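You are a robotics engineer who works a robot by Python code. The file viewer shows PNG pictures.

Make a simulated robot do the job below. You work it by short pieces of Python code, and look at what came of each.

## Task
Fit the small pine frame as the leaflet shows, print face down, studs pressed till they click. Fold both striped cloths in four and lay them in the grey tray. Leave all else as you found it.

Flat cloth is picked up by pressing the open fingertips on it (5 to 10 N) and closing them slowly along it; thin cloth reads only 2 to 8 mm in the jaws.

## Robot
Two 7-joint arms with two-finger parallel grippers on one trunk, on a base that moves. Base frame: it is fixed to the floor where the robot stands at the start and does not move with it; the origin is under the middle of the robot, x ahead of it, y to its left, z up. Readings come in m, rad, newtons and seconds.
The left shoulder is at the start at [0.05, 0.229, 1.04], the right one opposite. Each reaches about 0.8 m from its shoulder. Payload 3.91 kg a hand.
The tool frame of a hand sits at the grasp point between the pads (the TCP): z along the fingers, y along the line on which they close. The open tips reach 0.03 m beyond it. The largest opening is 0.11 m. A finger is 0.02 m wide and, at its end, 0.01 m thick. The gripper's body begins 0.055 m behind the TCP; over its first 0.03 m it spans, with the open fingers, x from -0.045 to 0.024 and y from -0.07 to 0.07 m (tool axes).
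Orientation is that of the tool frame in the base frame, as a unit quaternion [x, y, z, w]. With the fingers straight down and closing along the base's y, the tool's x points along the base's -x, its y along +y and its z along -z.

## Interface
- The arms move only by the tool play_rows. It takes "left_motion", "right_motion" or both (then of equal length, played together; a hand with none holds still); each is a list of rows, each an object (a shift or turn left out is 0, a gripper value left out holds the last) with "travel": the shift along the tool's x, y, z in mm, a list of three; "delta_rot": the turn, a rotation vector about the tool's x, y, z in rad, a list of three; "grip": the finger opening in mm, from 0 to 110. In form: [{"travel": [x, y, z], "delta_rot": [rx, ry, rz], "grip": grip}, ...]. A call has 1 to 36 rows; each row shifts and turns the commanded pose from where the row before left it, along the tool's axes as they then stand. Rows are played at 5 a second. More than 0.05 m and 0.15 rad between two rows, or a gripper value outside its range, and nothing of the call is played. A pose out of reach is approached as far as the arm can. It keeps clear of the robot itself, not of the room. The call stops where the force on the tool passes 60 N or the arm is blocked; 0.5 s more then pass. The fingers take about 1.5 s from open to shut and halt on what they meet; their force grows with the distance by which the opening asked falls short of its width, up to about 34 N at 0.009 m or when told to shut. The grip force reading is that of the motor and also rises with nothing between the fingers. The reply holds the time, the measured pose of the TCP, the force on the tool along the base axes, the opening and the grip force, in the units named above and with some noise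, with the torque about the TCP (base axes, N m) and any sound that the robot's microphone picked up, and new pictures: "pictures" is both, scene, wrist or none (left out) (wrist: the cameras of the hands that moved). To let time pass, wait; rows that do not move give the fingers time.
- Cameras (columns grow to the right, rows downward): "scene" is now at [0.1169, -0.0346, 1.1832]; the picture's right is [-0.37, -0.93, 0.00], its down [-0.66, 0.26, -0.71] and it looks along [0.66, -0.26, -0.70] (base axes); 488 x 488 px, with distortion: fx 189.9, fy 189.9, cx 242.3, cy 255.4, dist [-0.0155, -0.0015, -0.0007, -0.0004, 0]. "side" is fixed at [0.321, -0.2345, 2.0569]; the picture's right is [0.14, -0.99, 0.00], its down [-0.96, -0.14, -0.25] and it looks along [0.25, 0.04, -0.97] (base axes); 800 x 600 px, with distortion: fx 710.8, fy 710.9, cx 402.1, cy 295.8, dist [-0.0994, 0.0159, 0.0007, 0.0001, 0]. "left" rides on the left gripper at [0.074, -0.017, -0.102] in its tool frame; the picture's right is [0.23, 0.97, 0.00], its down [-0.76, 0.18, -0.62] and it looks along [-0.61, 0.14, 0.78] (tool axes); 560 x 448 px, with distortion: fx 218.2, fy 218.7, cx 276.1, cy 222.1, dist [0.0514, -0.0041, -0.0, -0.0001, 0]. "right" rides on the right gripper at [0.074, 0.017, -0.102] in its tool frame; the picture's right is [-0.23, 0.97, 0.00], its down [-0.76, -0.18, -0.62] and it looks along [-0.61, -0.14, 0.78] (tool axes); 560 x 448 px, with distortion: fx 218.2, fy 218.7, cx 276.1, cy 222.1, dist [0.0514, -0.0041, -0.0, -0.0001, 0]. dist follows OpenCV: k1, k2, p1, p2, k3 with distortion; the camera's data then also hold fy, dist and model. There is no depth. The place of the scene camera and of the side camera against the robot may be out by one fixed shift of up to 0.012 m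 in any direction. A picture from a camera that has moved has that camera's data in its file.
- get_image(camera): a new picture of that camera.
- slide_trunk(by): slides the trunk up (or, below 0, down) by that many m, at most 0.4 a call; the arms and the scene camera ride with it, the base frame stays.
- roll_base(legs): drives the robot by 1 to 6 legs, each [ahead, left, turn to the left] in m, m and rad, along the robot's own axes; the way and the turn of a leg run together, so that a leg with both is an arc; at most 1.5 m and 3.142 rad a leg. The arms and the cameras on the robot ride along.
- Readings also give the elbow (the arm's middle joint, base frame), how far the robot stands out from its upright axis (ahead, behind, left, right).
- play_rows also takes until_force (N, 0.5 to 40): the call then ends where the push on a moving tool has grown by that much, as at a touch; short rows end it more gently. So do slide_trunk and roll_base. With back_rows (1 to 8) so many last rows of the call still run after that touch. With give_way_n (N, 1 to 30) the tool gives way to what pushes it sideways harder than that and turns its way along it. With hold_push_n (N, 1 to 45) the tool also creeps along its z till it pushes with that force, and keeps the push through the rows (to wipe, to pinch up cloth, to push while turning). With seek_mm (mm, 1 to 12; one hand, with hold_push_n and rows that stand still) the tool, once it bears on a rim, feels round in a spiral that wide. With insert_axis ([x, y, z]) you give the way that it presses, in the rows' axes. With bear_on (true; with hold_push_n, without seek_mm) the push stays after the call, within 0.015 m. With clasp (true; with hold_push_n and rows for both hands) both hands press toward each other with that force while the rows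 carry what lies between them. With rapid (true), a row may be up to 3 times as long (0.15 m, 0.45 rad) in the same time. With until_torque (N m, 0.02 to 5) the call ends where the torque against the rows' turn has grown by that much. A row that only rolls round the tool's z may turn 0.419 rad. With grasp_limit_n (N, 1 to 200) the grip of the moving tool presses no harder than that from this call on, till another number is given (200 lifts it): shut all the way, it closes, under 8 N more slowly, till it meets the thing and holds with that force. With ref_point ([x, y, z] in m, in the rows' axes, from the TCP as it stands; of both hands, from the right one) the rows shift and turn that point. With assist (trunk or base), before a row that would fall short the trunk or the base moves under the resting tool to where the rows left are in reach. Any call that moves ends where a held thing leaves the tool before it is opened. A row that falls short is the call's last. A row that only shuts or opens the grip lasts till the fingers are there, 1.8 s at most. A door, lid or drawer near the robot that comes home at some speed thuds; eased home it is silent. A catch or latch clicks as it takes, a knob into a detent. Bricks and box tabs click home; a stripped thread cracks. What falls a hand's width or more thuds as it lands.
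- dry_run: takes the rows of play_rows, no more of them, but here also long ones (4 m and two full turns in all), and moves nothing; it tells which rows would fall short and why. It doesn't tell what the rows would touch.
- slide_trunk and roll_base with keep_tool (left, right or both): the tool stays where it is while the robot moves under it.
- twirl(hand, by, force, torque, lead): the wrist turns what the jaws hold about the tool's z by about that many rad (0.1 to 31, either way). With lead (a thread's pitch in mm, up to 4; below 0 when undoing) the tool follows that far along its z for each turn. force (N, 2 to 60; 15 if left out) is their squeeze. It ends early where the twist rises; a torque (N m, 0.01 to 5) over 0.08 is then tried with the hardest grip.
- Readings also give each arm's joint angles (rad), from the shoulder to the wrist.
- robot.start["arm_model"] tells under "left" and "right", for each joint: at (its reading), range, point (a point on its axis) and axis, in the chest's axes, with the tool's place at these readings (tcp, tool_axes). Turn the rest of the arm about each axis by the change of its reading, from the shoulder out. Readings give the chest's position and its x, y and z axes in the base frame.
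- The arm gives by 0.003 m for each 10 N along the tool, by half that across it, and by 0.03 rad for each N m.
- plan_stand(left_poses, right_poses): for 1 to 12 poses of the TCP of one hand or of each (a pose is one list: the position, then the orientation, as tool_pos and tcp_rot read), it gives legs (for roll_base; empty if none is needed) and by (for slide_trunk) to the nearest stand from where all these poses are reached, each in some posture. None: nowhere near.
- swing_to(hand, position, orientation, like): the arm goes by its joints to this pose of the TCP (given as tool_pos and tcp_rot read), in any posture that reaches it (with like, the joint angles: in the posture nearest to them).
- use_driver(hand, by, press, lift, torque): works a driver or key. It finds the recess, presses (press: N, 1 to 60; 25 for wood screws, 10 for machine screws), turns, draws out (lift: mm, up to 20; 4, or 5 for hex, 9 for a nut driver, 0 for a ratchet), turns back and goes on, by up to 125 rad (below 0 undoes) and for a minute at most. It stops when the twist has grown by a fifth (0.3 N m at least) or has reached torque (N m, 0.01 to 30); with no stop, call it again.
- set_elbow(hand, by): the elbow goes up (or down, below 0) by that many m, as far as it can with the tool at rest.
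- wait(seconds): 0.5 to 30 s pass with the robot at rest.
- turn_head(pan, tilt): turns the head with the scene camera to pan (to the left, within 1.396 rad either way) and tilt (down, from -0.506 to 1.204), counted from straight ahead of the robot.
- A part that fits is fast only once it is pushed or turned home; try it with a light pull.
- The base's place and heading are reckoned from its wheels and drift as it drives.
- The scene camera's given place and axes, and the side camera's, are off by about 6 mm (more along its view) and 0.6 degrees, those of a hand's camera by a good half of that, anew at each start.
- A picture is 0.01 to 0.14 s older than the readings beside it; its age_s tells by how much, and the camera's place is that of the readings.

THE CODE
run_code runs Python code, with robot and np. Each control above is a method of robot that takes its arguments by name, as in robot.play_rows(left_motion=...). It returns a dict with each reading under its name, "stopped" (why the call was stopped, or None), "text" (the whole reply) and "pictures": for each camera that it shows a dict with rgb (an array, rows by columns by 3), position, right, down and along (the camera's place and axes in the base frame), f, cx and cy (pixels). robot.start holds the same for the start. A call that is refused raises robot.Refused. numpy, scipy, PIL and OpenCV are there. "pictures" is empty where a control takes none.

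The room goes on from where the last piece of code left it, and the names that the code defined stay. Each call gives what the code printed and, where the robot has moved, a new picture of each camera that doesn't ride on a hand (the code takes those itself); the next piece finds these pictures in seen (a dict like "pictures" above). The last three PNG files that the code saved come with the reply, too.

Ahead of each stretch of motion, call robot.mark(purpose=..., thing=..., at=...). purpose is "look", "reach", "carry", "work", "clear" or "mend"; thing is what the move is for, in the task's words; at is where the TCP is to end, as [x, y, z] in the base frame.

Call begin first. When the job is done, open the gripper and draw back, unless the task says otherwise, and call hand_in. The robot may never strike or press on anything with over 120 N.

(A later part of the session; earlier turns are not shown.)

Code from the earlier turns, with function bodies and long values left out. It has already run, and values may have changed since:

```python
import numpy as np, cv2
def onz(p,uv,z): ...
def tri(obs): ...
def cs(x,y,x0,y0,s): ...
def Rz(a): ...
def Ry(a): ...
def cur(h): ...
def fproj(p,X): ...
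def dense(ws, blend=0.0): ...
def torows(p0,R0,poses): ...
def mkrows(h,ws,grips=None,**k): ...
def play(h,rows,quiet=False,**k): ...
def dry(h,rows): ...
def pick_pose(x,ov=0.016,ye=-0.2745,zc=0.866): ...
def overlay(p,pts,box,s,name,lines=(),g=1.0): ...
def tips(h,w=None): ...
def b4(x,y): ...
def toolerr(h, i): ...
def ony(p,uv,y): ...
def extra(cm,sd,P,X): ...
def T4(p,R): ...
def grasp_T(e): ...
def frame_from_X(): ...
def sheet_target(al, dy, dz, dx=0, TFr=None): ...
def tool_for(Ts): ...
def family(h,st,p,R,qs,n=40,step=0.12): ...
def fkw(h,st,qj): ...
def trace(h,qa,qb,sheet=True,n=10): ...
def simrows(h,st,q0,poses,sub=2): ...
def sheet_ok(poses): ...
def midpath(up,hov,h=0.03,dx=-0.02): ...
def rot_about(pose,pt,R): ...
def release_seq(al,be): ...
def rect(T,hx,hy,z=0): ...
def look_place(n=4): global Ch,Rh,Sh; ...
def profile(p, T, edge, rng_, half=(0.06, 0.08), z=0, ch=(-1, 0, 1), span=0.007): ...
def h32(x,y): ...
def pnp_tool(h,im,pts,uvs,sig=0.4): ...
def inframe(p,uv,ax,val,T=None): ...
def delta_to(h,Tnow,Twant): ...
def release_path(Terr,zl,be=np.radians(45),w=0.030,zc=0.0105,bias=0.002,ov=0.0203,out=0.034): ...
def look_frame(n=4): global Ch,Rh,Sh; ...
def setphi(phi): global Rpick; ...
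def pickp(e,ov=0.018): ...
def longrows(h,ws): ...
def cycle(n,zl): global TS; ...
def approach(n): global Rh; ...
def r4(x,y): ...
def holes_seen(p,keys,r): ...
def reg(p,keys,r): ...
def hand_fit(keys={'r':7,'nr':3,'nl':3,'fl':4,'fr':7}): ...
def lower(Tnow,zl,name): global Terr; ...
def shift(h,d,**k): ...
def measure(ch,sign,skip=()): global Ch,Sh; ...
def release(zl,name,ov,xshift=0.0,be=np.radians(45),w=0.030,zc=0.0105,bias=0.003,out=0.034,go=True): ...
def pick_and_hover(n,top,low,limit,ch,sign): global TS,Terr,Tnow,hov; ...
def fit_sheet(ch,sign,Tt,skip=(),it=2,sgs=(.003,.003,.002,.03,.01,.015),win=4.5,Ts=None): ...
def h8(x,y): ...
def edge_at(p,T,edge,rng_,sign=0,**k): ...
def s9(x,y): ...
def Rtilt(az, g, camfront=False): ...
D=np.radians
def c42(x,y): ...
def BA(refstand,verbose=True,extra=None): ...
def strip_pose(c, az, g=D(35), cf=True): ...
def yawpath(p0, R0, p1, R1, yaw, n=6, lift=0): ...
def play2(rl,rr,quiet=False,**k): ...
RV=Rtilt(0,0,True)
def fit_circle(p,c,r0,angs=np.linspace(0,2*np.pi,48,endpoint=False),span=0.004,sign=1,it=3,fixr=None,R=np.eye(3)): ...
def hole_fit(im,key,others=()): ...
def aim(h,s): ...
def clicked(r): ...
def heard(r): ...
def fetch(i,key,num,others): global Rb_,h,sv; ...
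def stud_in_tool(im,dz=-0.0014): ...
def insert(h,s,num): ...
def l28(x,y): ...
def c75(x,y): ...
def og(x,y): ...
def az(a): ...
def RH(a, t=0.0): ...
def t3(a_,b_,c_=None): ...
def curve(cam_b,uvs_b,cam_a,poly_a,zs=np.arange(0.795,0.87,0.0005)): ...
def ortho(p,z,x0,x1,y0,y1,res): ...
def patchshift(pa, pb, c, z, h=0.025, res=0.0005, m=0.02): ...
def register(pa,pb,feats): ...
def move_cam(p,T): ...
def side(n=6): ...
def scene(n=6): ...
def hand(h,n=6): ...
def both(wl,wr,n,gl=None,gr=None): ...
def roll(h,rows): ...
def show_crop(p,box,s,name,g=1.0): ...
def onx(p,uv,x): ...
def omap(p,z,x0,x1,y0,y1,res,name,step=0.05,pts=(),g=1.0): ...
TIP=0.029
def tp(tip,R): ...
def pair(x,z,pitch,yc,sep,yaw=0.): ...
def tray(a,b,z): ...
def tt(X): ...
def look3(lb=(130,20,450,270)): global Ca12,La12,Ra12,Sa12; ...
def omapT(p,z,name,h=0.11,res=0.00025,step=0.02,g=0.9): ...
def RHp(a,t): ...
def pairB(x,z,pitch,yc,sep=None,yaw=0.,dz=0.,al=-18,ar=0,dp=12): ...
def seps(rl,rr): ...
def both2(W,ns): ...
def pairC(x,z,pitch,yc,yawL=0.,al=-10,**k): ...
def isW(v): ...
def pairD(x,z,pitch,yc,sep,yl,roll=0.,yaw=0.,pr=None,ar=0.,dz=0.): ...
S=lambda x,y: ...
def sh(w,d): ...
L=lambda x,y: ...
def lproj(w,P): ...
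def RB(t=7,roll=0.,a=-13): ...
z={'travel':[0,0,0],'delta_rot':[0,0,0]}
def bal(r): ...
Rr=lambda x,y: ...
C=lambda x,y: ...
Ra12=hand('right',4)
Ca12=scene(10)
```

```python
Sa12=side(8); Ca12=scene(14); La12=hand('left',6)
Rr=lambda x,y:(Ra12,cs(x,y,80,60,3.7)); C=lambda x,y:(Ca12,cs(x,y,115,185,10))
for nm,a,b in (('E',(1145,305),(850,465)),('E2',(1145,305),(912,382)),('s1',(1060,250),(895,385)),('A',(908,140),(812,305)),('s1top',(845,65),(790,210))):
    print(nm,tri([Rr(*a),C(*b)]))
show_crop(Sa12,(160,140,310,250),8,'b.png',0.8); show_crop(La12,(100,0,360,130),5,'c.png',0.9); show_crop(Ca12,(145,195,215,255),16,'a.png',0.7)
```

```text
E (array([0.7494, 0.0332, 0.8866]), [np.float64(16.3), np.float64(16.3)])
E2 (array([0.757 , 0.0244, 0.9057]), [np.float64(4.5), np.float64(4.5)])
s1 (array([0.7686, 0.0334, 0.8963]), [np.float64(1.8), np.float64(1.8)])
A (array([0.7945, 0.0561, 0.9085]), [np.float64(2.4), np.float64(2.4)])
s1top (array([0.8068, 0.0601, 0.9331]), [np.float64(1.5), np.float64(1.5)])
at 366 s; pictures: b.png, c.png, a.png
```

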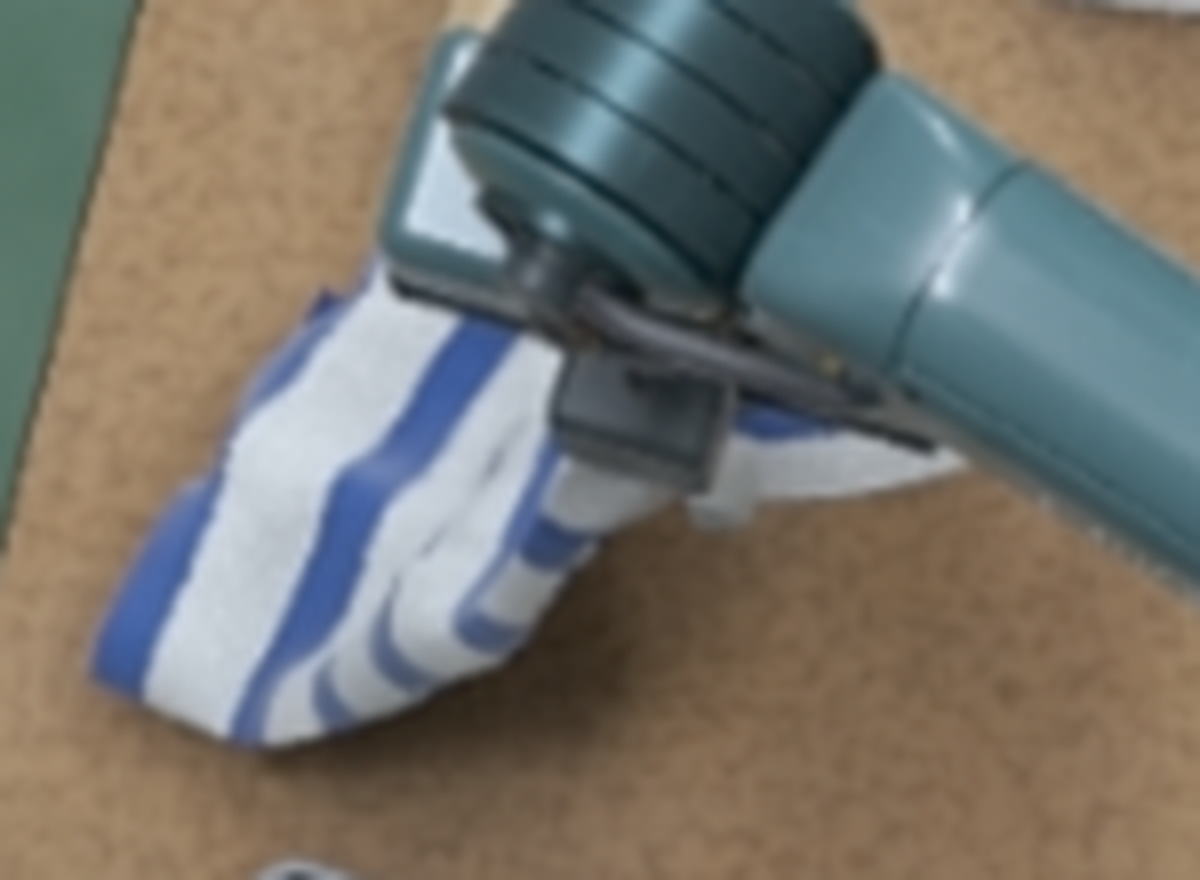

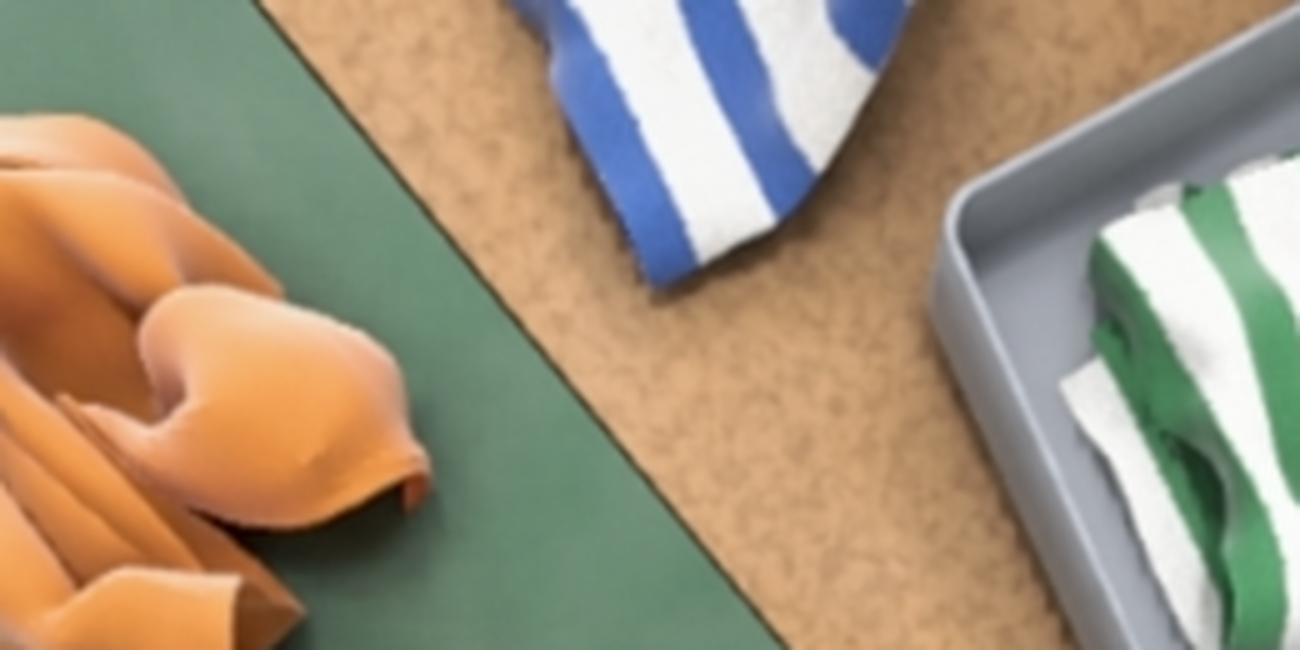

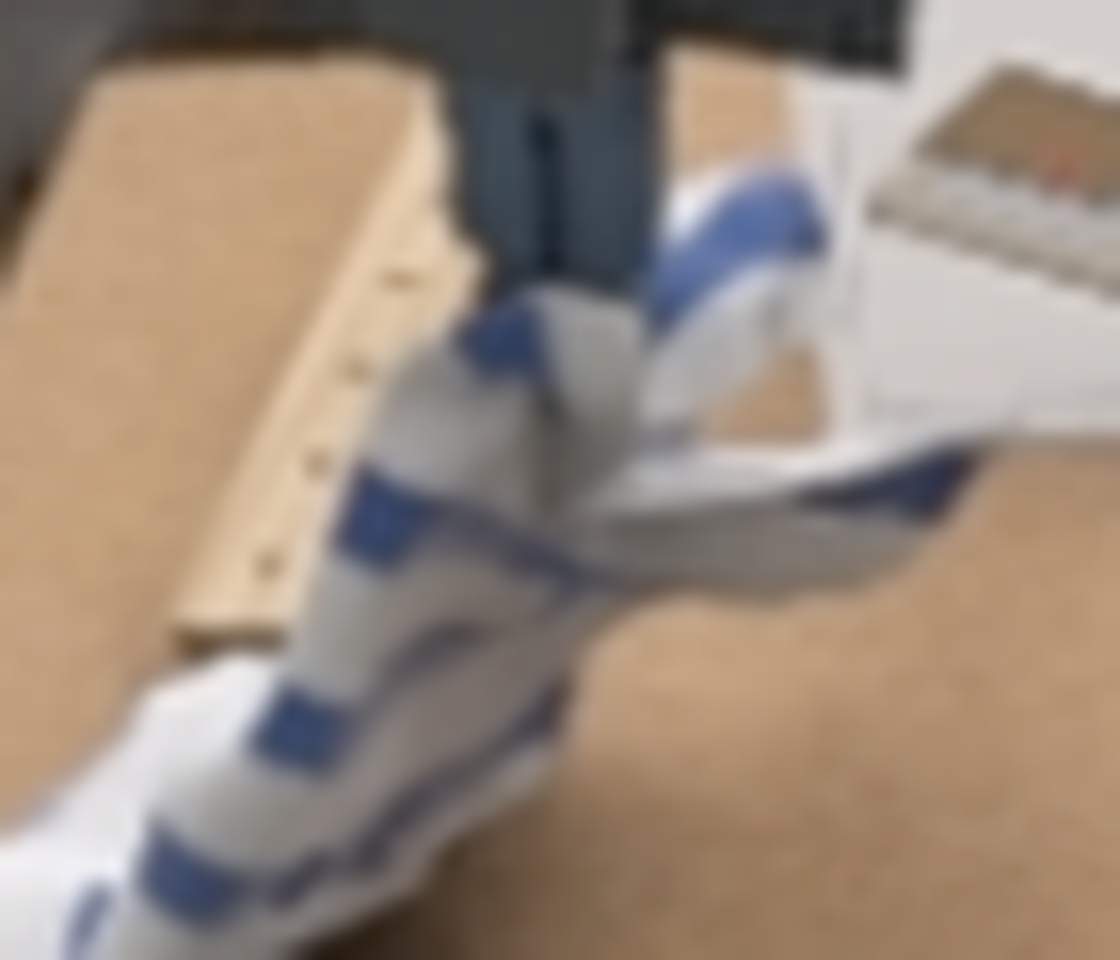

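```python
ws=[tp([0.750,0.145,1.01],RB(10,14,-6)),tp([0.725,0.15,1.075],RB(11,14,-8)),tp([0.63,0.10,1.092],RB(13,14,-11)),tp(tray(0,-0.060,1.085),RB(14,14))]
rows=mkrows('right',ws,v=[0.15,0.15,0.13,0.10]); d=robot.dry_run(right_motion=rows); print(len(rows),d['text'])
if 'every row' in d['text']:
    r=play('right',rows)
    La12=hand('left',6); Ca12=scene(10); Sa12=side(6); Ra12=hand('right',4)
    show_crop(Ca12,(90,170,250,370),5.5,'a.png',0.75); show_crop(La12,(240,0,560,230),4,'c.png',0.9); show_crop(Ra12,(80,40,440,300),3.4,'b.png',1.0)
```

```text
16 every row is in reach
t 369.3 stopped: None
  right pos [0.5308 0.0735 1.1114] z [ 0.287  0.176 -0.942] F [-0.5, 0.8, -0.5] T [-0.1, -0.06, 0.0] w 0.0029 gf 34.1 q [ 2.    0.35 -1.33  1.92 -1.39  1.7   2.14]
  > right joints allow a turn about the tool's z of: [0.873, -5.061]
at 372 s; pictures: scene, side, a.png, c.png, b.png
```

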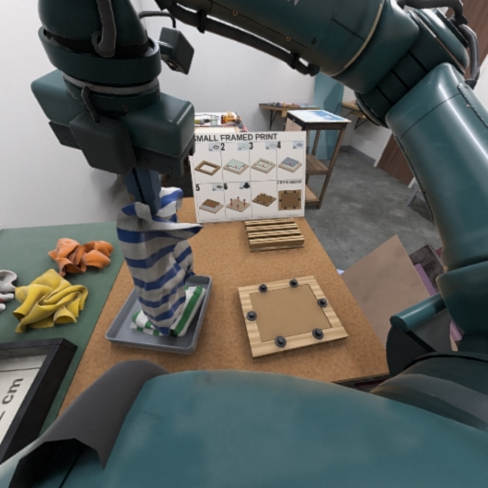

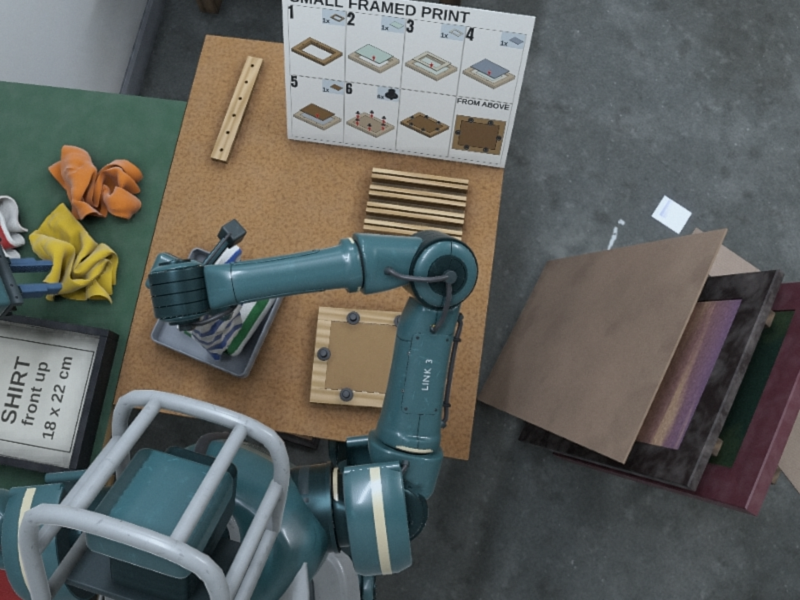

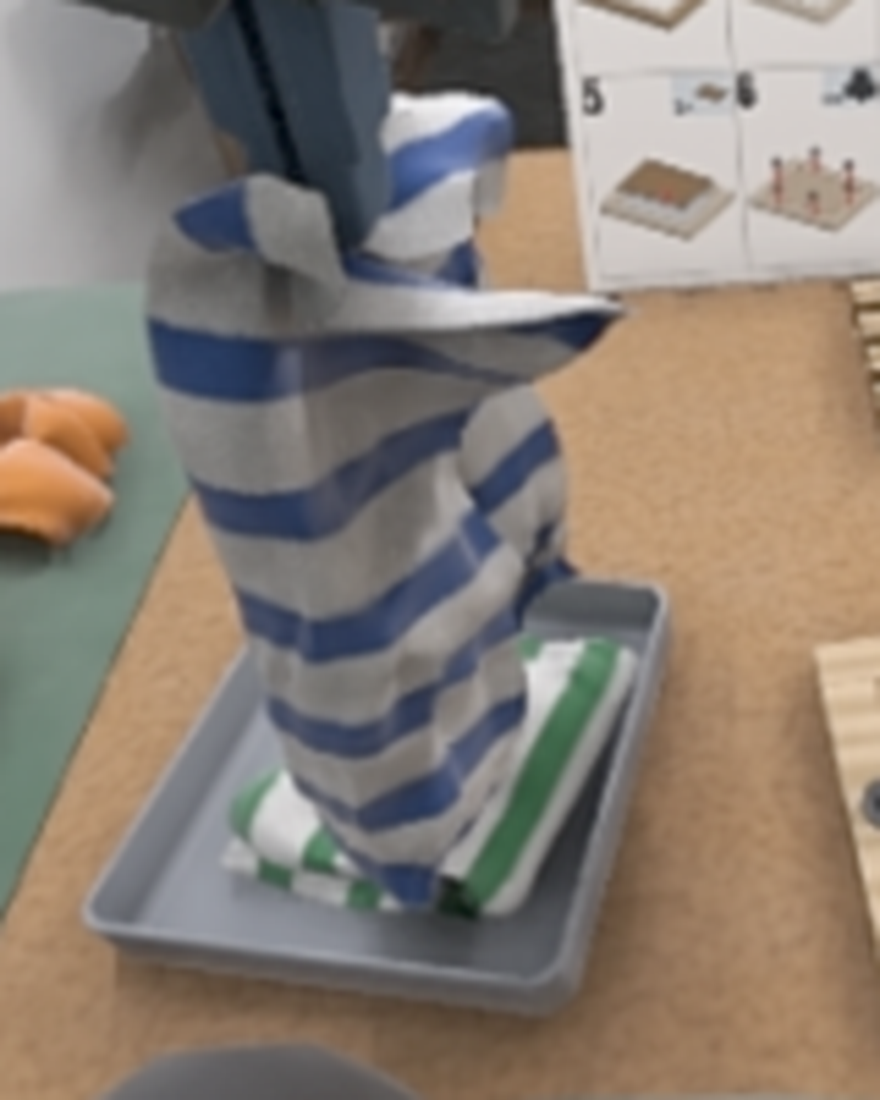

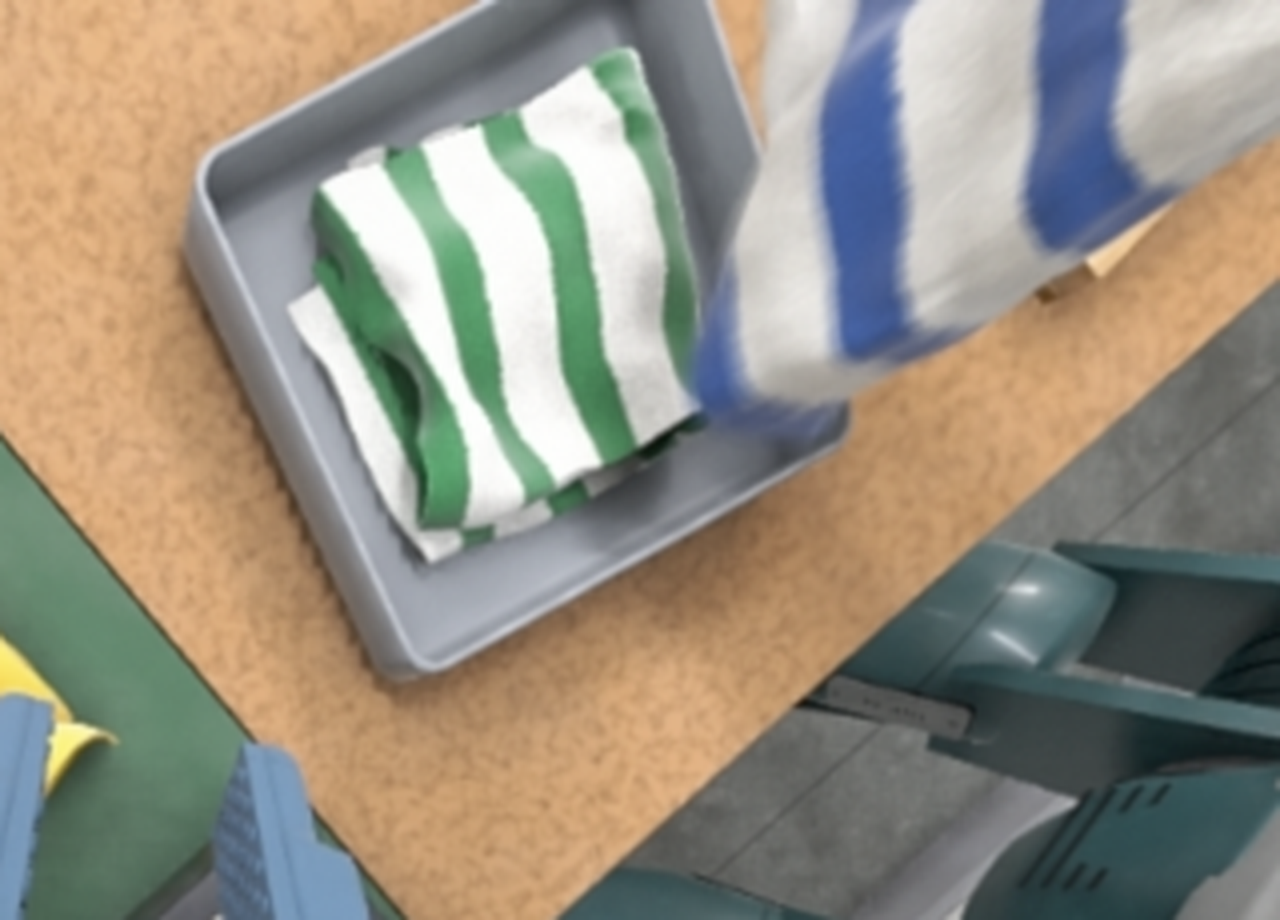

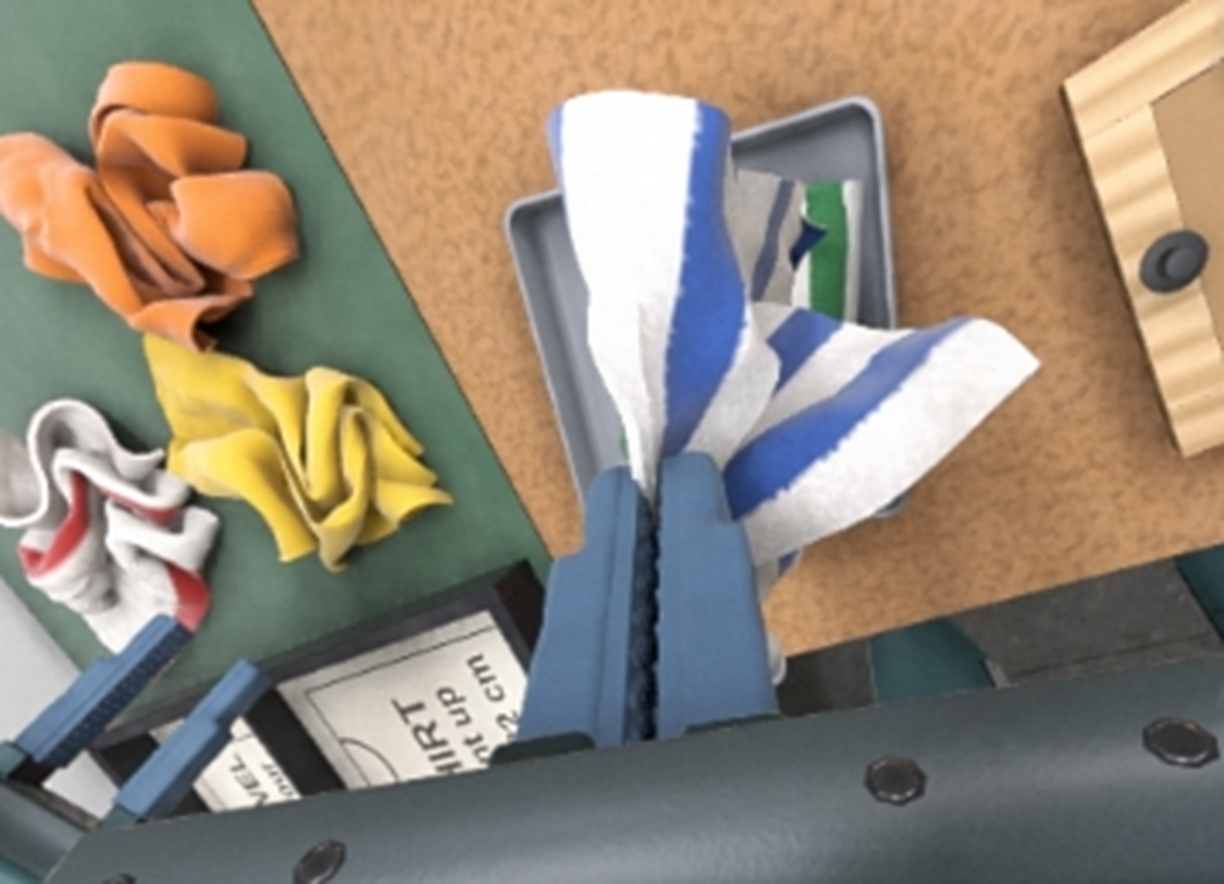

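```python
La12=hand('left',6); Ca12=scene(10); Sa12=side(6); Ra12=hand('right',4)
show_crop(Ca12,(110,230,220,350),9,'a.png',0.7); show_crop(La12,(360,0,560,140),6,'c.png',0.9); show_crop(Sa12,(170,270,290,390),8,'b.png',0.8)
```

```text
at 372 s; pictures: a.png, c.png, b.png
```

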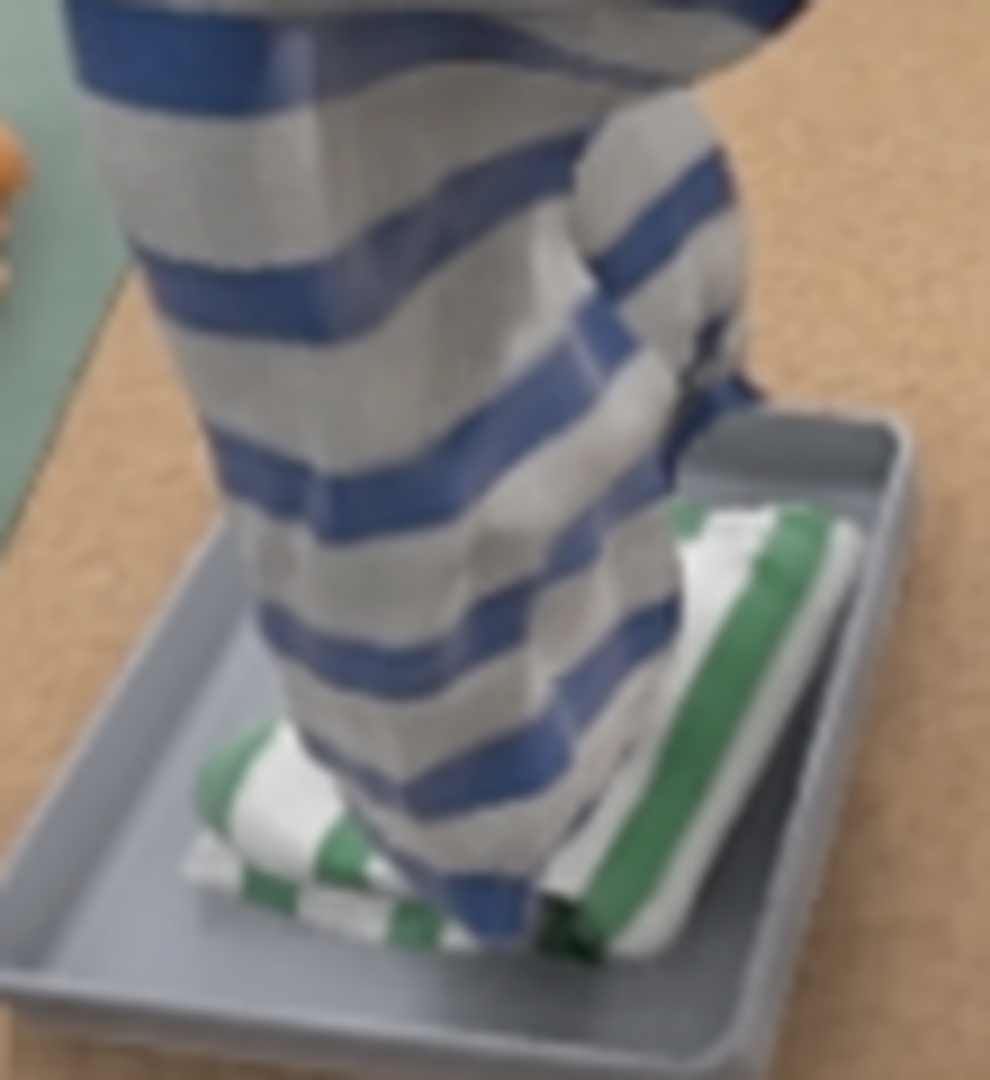

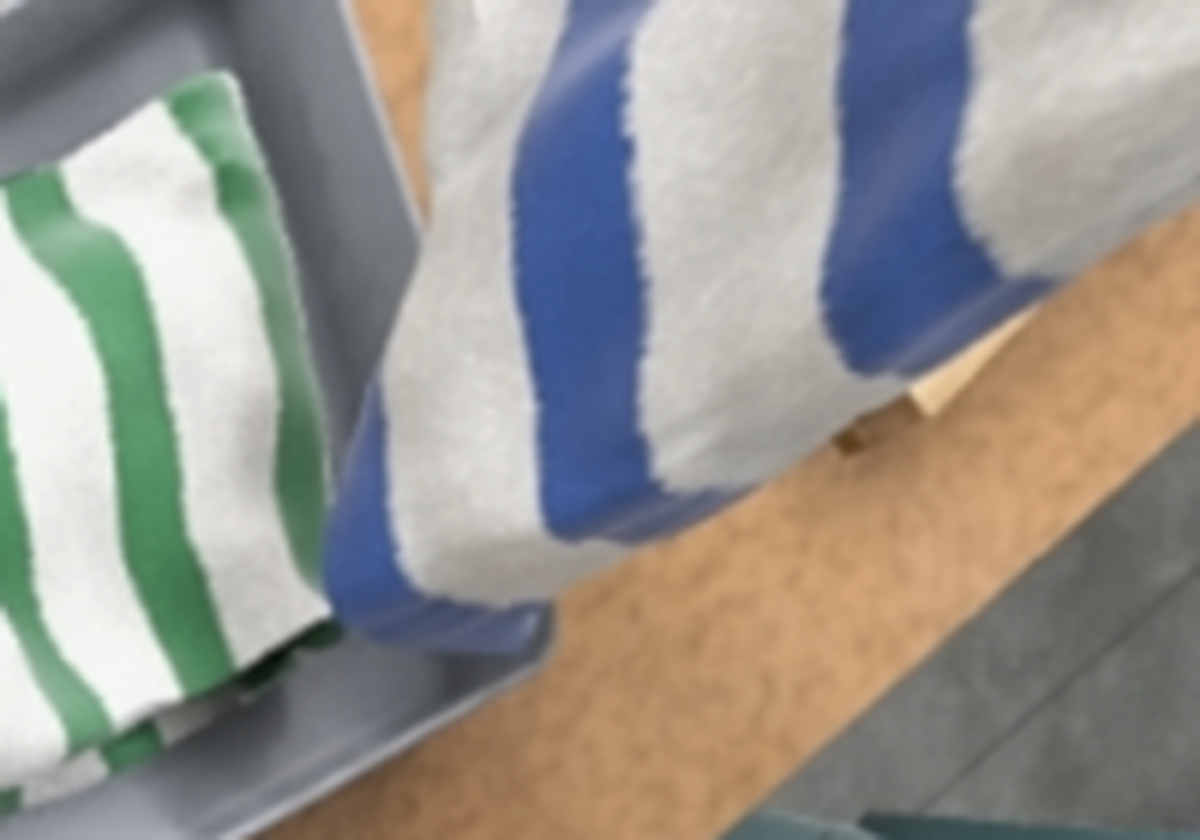

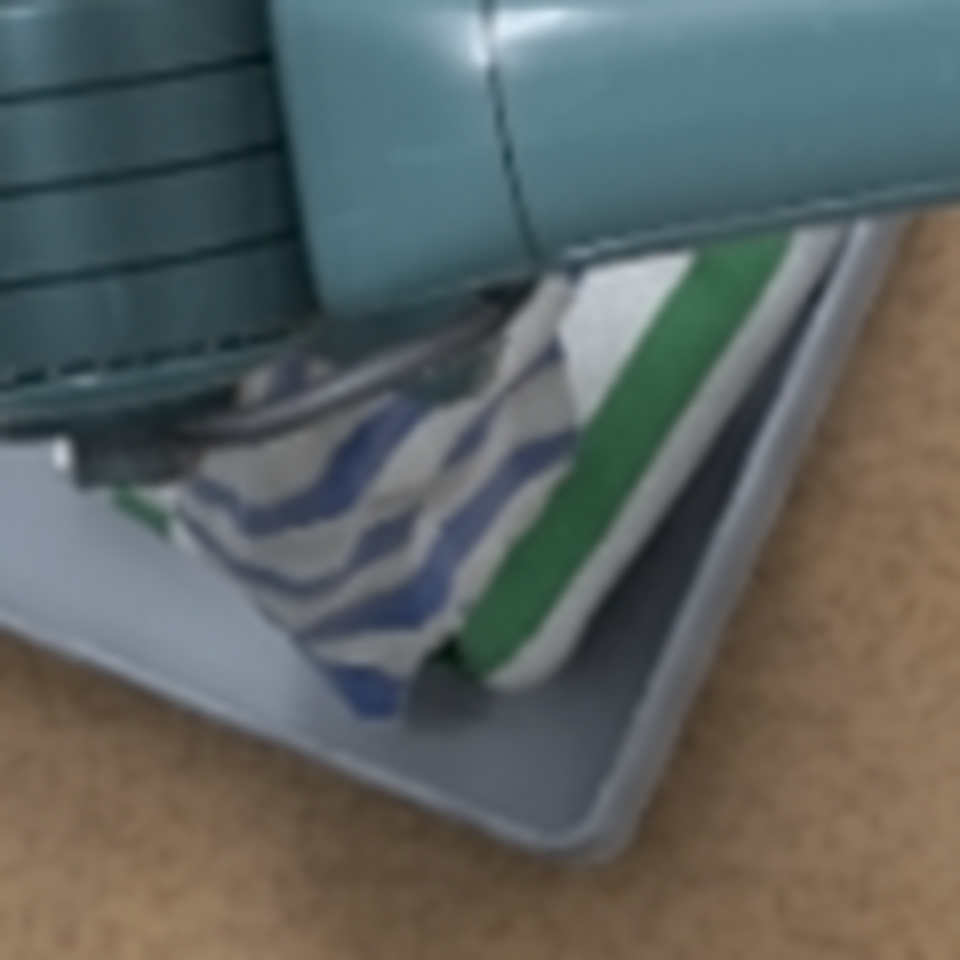

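```python
C=lambda x,y:(Ca12,cs(x,y,110,230,9)); L=lambda x,y:(La12,cs(x,y,360,0,6)); S=lambda x,y:(Sa12,cs(x,y,170,270,8)); Rr=lambda x,y:(Ra12,cs(x,y,80,40,3.4))
for nm,obs in (('fold end R',[C(505,942),S(380,716),L(530,655)]),('fold end R2',[C(505,942),S(380,716)]),('6 right',[C(678,620),S(578,440)]),('6 fold',[C(405,800),S(300,640)]),('5 fold',[C(400,680),S(310,585)]),('4 fold',[C(320,510),S(250,520)]),('4 right',[C(620,330),S(420,405)]),('D',[C(765,402),Rr(828,230)]),('E',[(Ca12,cs(622,312,90,170,5.5)),Rr(1040,365)]),('A',[(Ca12,cs(503,205,90,170,5.5)),Rr(732,180)])):
    X,e=tri(obs); print(nm,np.round(X,3),tt(X),e)
for nm,uv in (('7a',(330,570)),('7b',(378,380)),('edge',(425,240)),('edge2',(435,20))):
    print(nm,[tt(onz(*L(*uv),zz)) for zz in (0.86,0.875,0.89)])
p,R=cur('right'); print(tt(p+TIP*R[:,2]))
```

```text
fold end R [0.458 0.104 0.867] [-0.0868 -0.0527  0.867 ] [np.float64(1.9), np.float64(1.7), np.float64(3.6)]
fold end R2 [0.459 0.103 0.869] [-0.0854 -0.0538  0.8692] [np.float64(0.3), np.float64(0.3)]
6 right [0.52  0.068 0.889] [-0.0179 -0.0734  0.8887] [np.float64(0.8), np.float64(0.8)]
6 fold [0.465 0.108 0.92 ] [-0.0803 -0.0474  0.9203] [np.float64(0.5), np.float64(0.5)]
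5 fold [0.472 0.1   0.951] [-0.0718 -0.0538  0.9508] [np.float64(1.2), np.float64(1.2)]
4 fold [0.476 0.099 0.996] [-0.0678 -0.0532  0.9962] [np.float64(0.6), np.float64(0.6)]
4 right [0.501 0.06  1.007] [-0.0346 -0.0857  1.0074] [np.float64(7.3), np.float64(7.3)]
D [0.579 0.051 0.892] [ 0.0434 -0.0768  0.8923] [np.float64(1.2), np.float64(1.2)]
E [0.532 0.008 1.055] [ 0.0072 -0.1295  1.0549] [np.float64(2.2), np.float64(2.2)]
A [0.589 0.048 1.056] [ 0.0537 -0.0778  1.056 ] [np.float64(0.5), np.float64(0.5)]
7a [array([-0.0534, -0.0242,  0.86  ]), array([-0.0543, -0.0106,  0.875 ]), array([-0.0552,  0.0029,  0.89  ])]
7b [array([-0.0238, -0.0484,  0.86  ]), array([-0.0262, -0.0336,  0.875 ]), array([-0.0287, -0.0188,  0.89  ])]
edge [array([-0.0038, -0.0679,  0.86  ]), array([-0.0073, -0.0521,  0.875 ]), array([-0.0108, -0.0362,  0.89  ])]
edge2 [array([ 0.0324, -0.0847,  0.86  ]), array([ 0.027, -0.068,  0.875]), array([ 0.0216, -0.0512,  0.89  ])]
[-0.0016 -0.0593  1.0841]
at 372 s; pictures: none, as the robot has not moved
```

```python
ws=[tp(tray(0.018,-0.059,1.068),RB(10,12,-6)),tp(tray(0.018,-0.055,1.045),RB(9,10,-6)),tp(tray(0.016,-0.034,1.028),RB(8,6,-7)),tp(tray(0.011,0.000,1.004),RB(7,2,-9)),tp(tray(0.006,0.029,0.974),RB(7,0,-11)),tp(tray(0.003,0.044,0.940),RB(7,0,-13))]
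rows=mkrows('right',ws,v=[0.05,0.06,0.08,0.09,0.09,0.08],w=0.4); d=robot.dry_run(right_motion=rows); print(len(rows),d['text'])
if 'every row' in d['text']:
    robot.mark(purpose='work',thing='blue striped cloth',at=[float(v) for v in ws[-1][0]])
    r=play('right',rows)
    La12=hand('left',6); Ca12=scene(10); Sa12=side(6); Ra12=hand('right',4)
    show_crop(Ca12,(90,220,230,365),7.5,'a.png',0.75); show_crop(La12,(260,0,500,190),5,'c.png',0.9); show_crop(Ra12,(120,40,480,300),3.4,'b.png',1.0)
```

```text
15 every row is in reach
t 375.0 stopped: None
  right pos [0.5641 0.1785 0.9682] z [ 0.122 -0.026 -0.992] F [-0.8, 0.7, -0.5] T [-0.04, -0.11, 0.03] w 0.0029 gf 33.8 q [ 1.76 -0.04 -1.58  1.43 -1.5   1.63  1.96]
  > right joints allow a turn about the tool's z of: [1.047, -4.887]
at 375 s; pictures: scene, side, a.png, c.png, b.png
```

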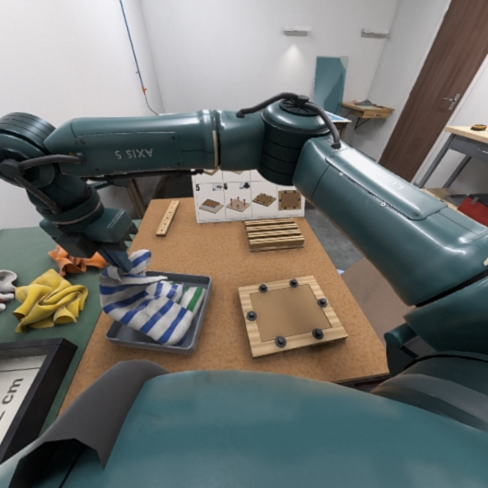

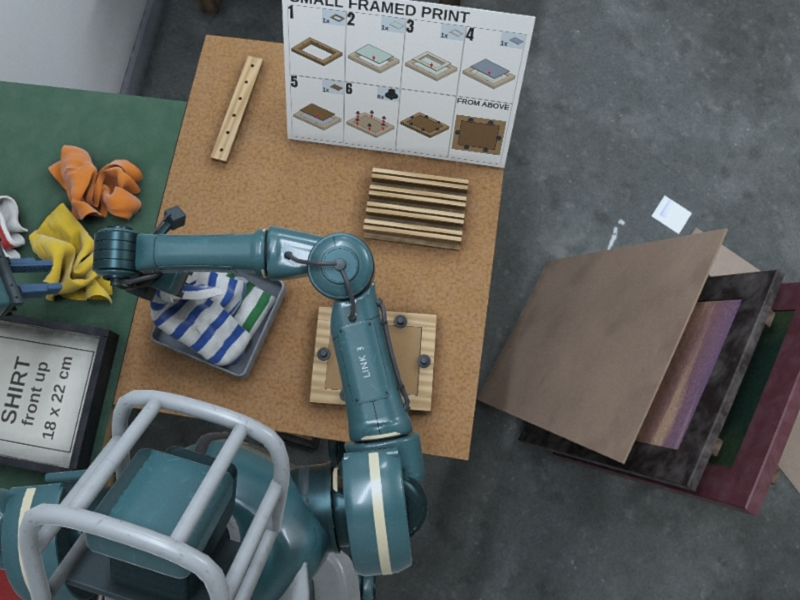

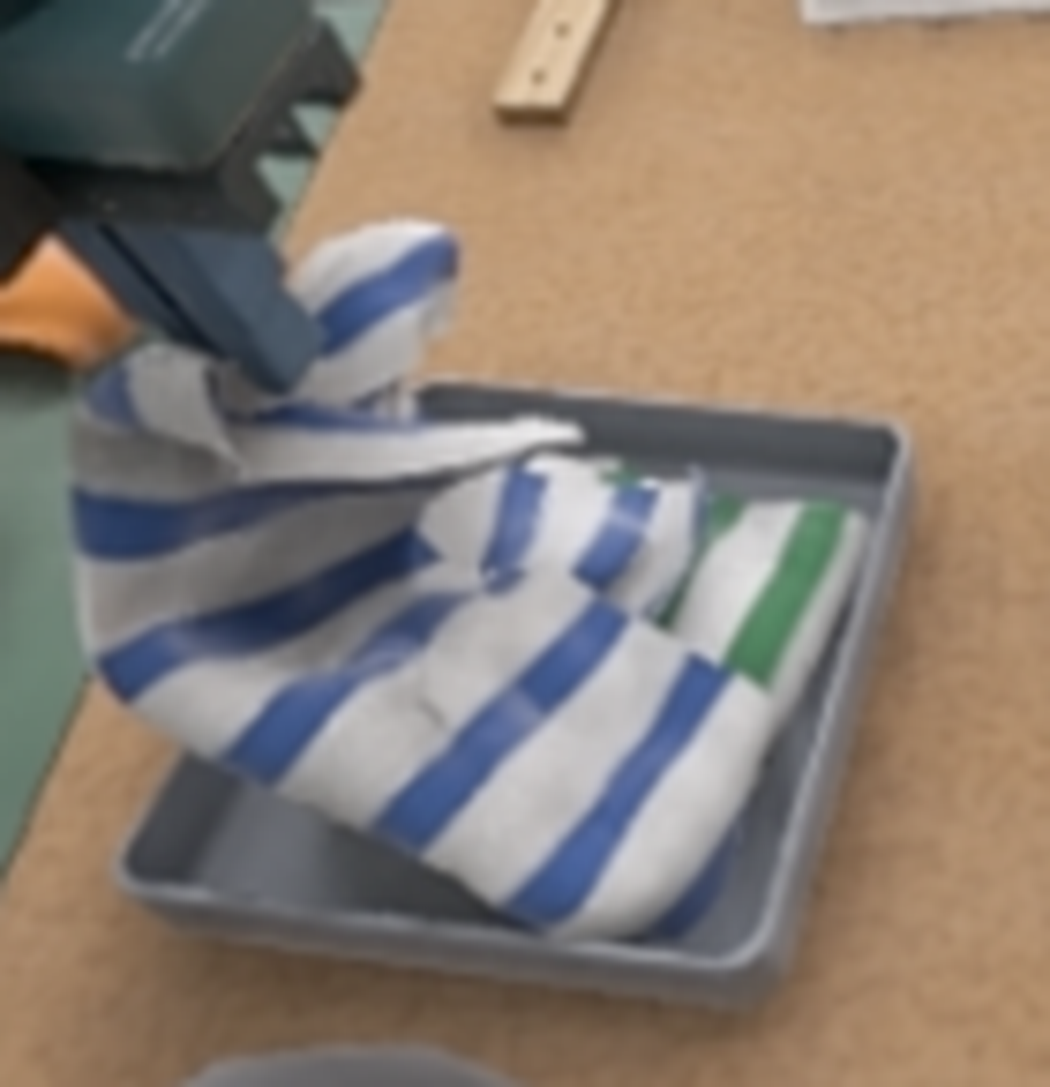

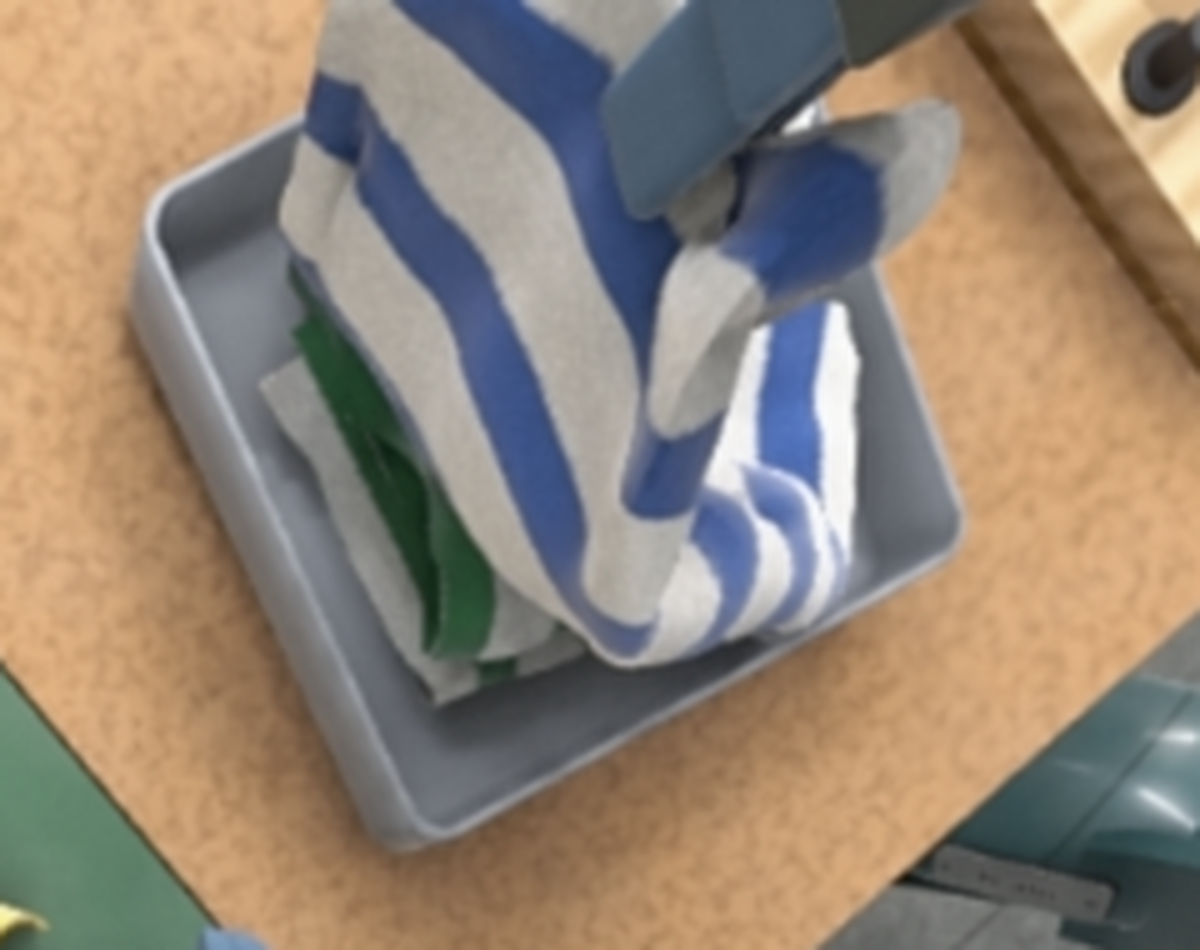

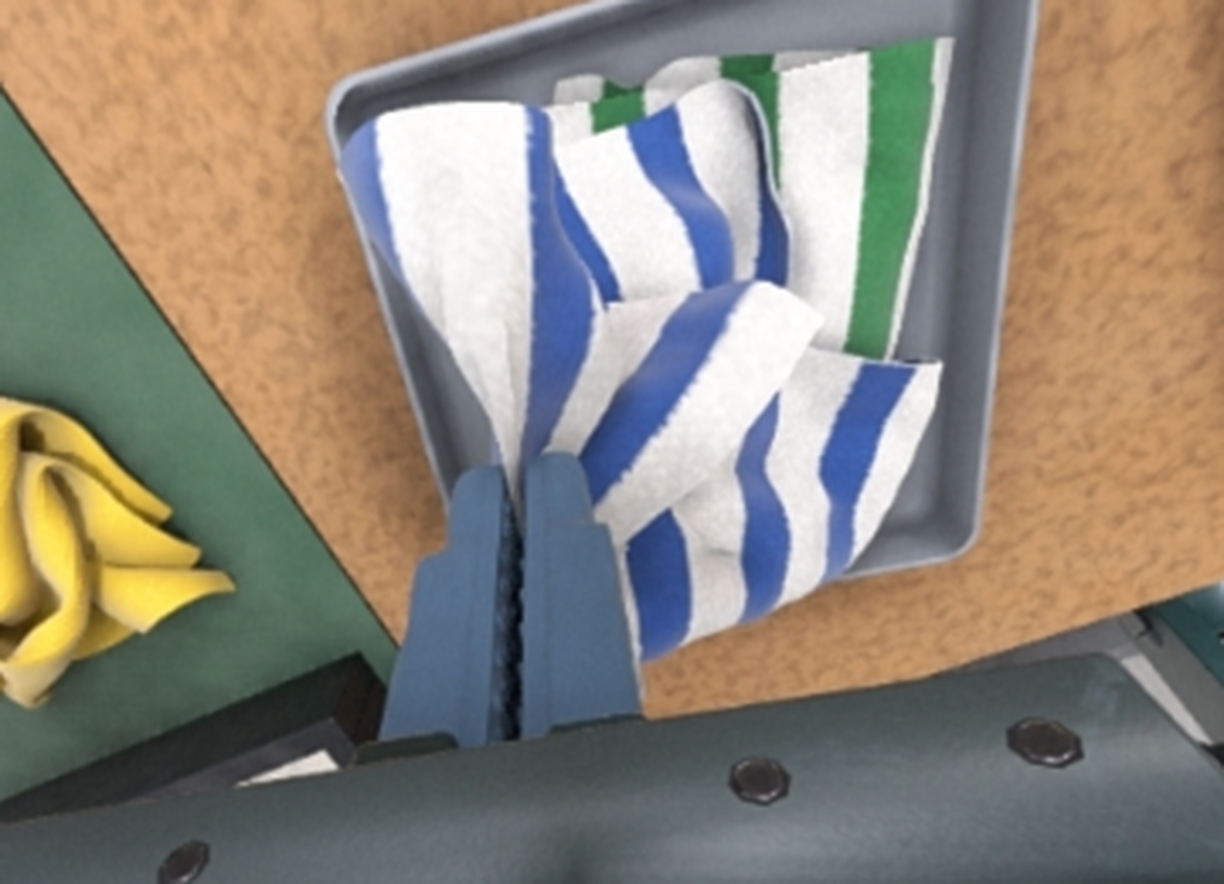

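```python
def RL(a,la,lt):
    # camera toward azimuth a, fingers leaning lt deg toward azimuth la
    return Rz(D(la))@Ry(-D(lt))@Rz(D(a-la))@RV
Rr=lambda x,y:(Ra12,cs(x,y,120,40,3.4)); C=lambda x,y:(Ca12,cs(x,y,90,220,7.5)); L=lambda x,y:(La12,cs(x,y,260,0,5))
for nm,obs in (('E',[Rr(822,322),C(583,437)]),('D',[Rr(940,365),C(768,690)]),('B',[Rr(745,90),C(697,470)]),('F',[C(150,380),L(950,130)])):
    X,e=tri(obs); print(nm,tt(X),e)
ws=[tp(tray(0.008,0.015,0.99),RB(7,2,-10)),tp(tray(0.016,-0.025,1.05),RL(-5,40,12)),tp(tray(0.025,-0.02,1.095),RL(20,55,16)),tp(tray(0.03,-0.02,1.095),RL(78,60,16)),tp(tray(0.03,-0.02,1.095),RL(135,60,16))]
LW=tp(tray(0.06,0.15,1.115),RH(-103,55))
rr=mkrows('right',ws,v=0.12,w=0.66); print(len(rr))
rl=mkrows('left',[LW],n=len(rr))
print(robot.dry_run(left_motion=rl,right_motion=rr)['text'])
# later poses
rseq=ws+[tp(tray(0.03,-0.02,1.095),RL(135,60,16)),tp(tray(0.05,-0.005,1.09),RL(77,70,14)),tp(tray(0.058,-0.005,1.04),RL(77,77,14)),tp(tray(-0.044,-0.005,0.94),RL(77,77,14)),tp(tray(0.018,-0.005,0.84),RL(77,100,14))]
lseq=[LW]*5+[tp(tray(0.05,0.03,1.07),RH(-103,55)),tp(tray(0.075,0.045,1.07),RH(-103,55)),tp(tray(0.083,0.045,1.02),RH(-103,55)),tp(tray(-0.019,0.045,0.92),RH(-103,55)),tp(tray(0.045,0.045,0.84),RH(-103,55))]
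print(robot.dry_run(left_motion=longrows('left',lseq),right_motion=longrows('right',rseq))['text'])
```

```text
E [ 0.0174 -0.0256  0.9042] [np.float64(0.3), np.float64(0.3)]
D [-0.0196 -0.0785  0.839 ] [np.float64(0.0), np.float64(0.0)]
B [ 0.0632 -0.0273  0.8293] [np.float64(0.4), np.float64(0.4)]
F [-0.0296  0.0377  0.9758] [np.float64(0.5), np.float64(0.5)]
26
every row is in reach
every row is in reach
at 375 s; pictures: scene, side
```

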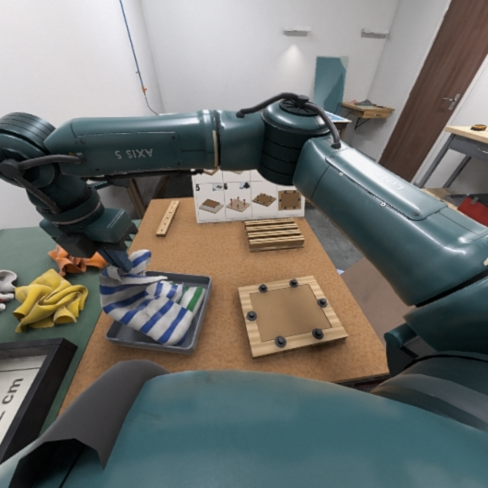

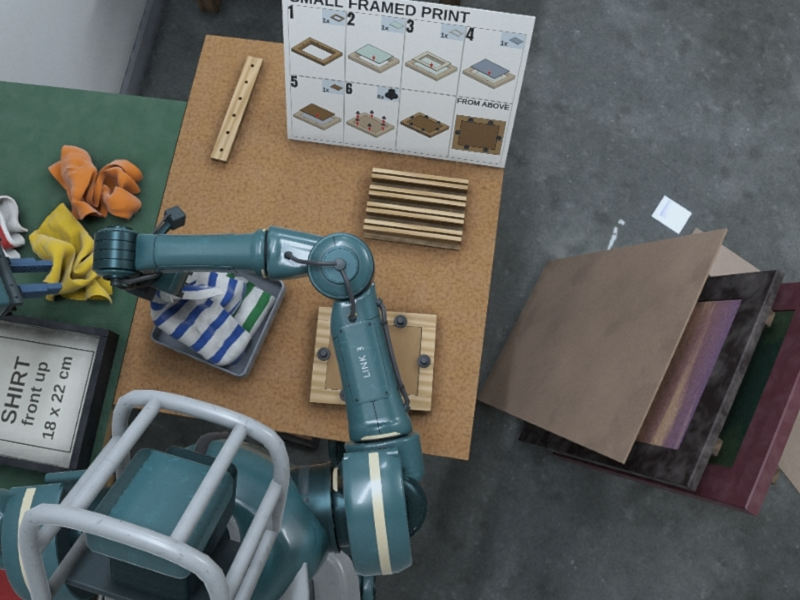

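```python
robot.mark(purpose='mend',thing='blue striped cloth',at=[float(v) for v in ws[-1][0]])
r=play2(rl,rr)
La12=hand('left',6); Ca12=scene(10); Sa12=side(6); Ra12=hand('right',4)
show_crop(Ca12,(40,150,240,370),5,'a.png',0.75); show_crop(La12,(100,0,460,300),3.4,'c.png',0.9); show_crop(Ra12,(120,40,480,300),3.4,'b.png',1.0)
```

```text
t 380.6 stopped: None
  left pos [0.6508 0.2917 1.1315] z [-0.182 -0.799 -0.573] F [0.9, 0.8, 0.0] T [-0.08, 0.08, -0.09] w 0.0312 gf 0.0 q [ 1.76  0.48 -1.37  0.7  -0.65  1.96 -1.45]
  right pos [0.5752 0.1033 1.1228] z [ 0.135  0.234 -0.963] F [-0.5, 0.7, -0.7] T [-0.06, -0.05, -0.06] w 0.0029 gf 33.9 q [ 1.87  0.28 -1.23  1.65 -1.4   1.74 -0.66]
  > left joints allow a turn about the tool's z of: [1.571, -4.712]
  > right joints allow a turn about the tool's z of: [4.363, -2.269]
  elbows [0.4001, 0.4121, 1.1501] [0.5789, -0.216, 1.1881] chest z 1.0926
at 382 s; pictures: scene, side, a.png, c.png, b.png
```

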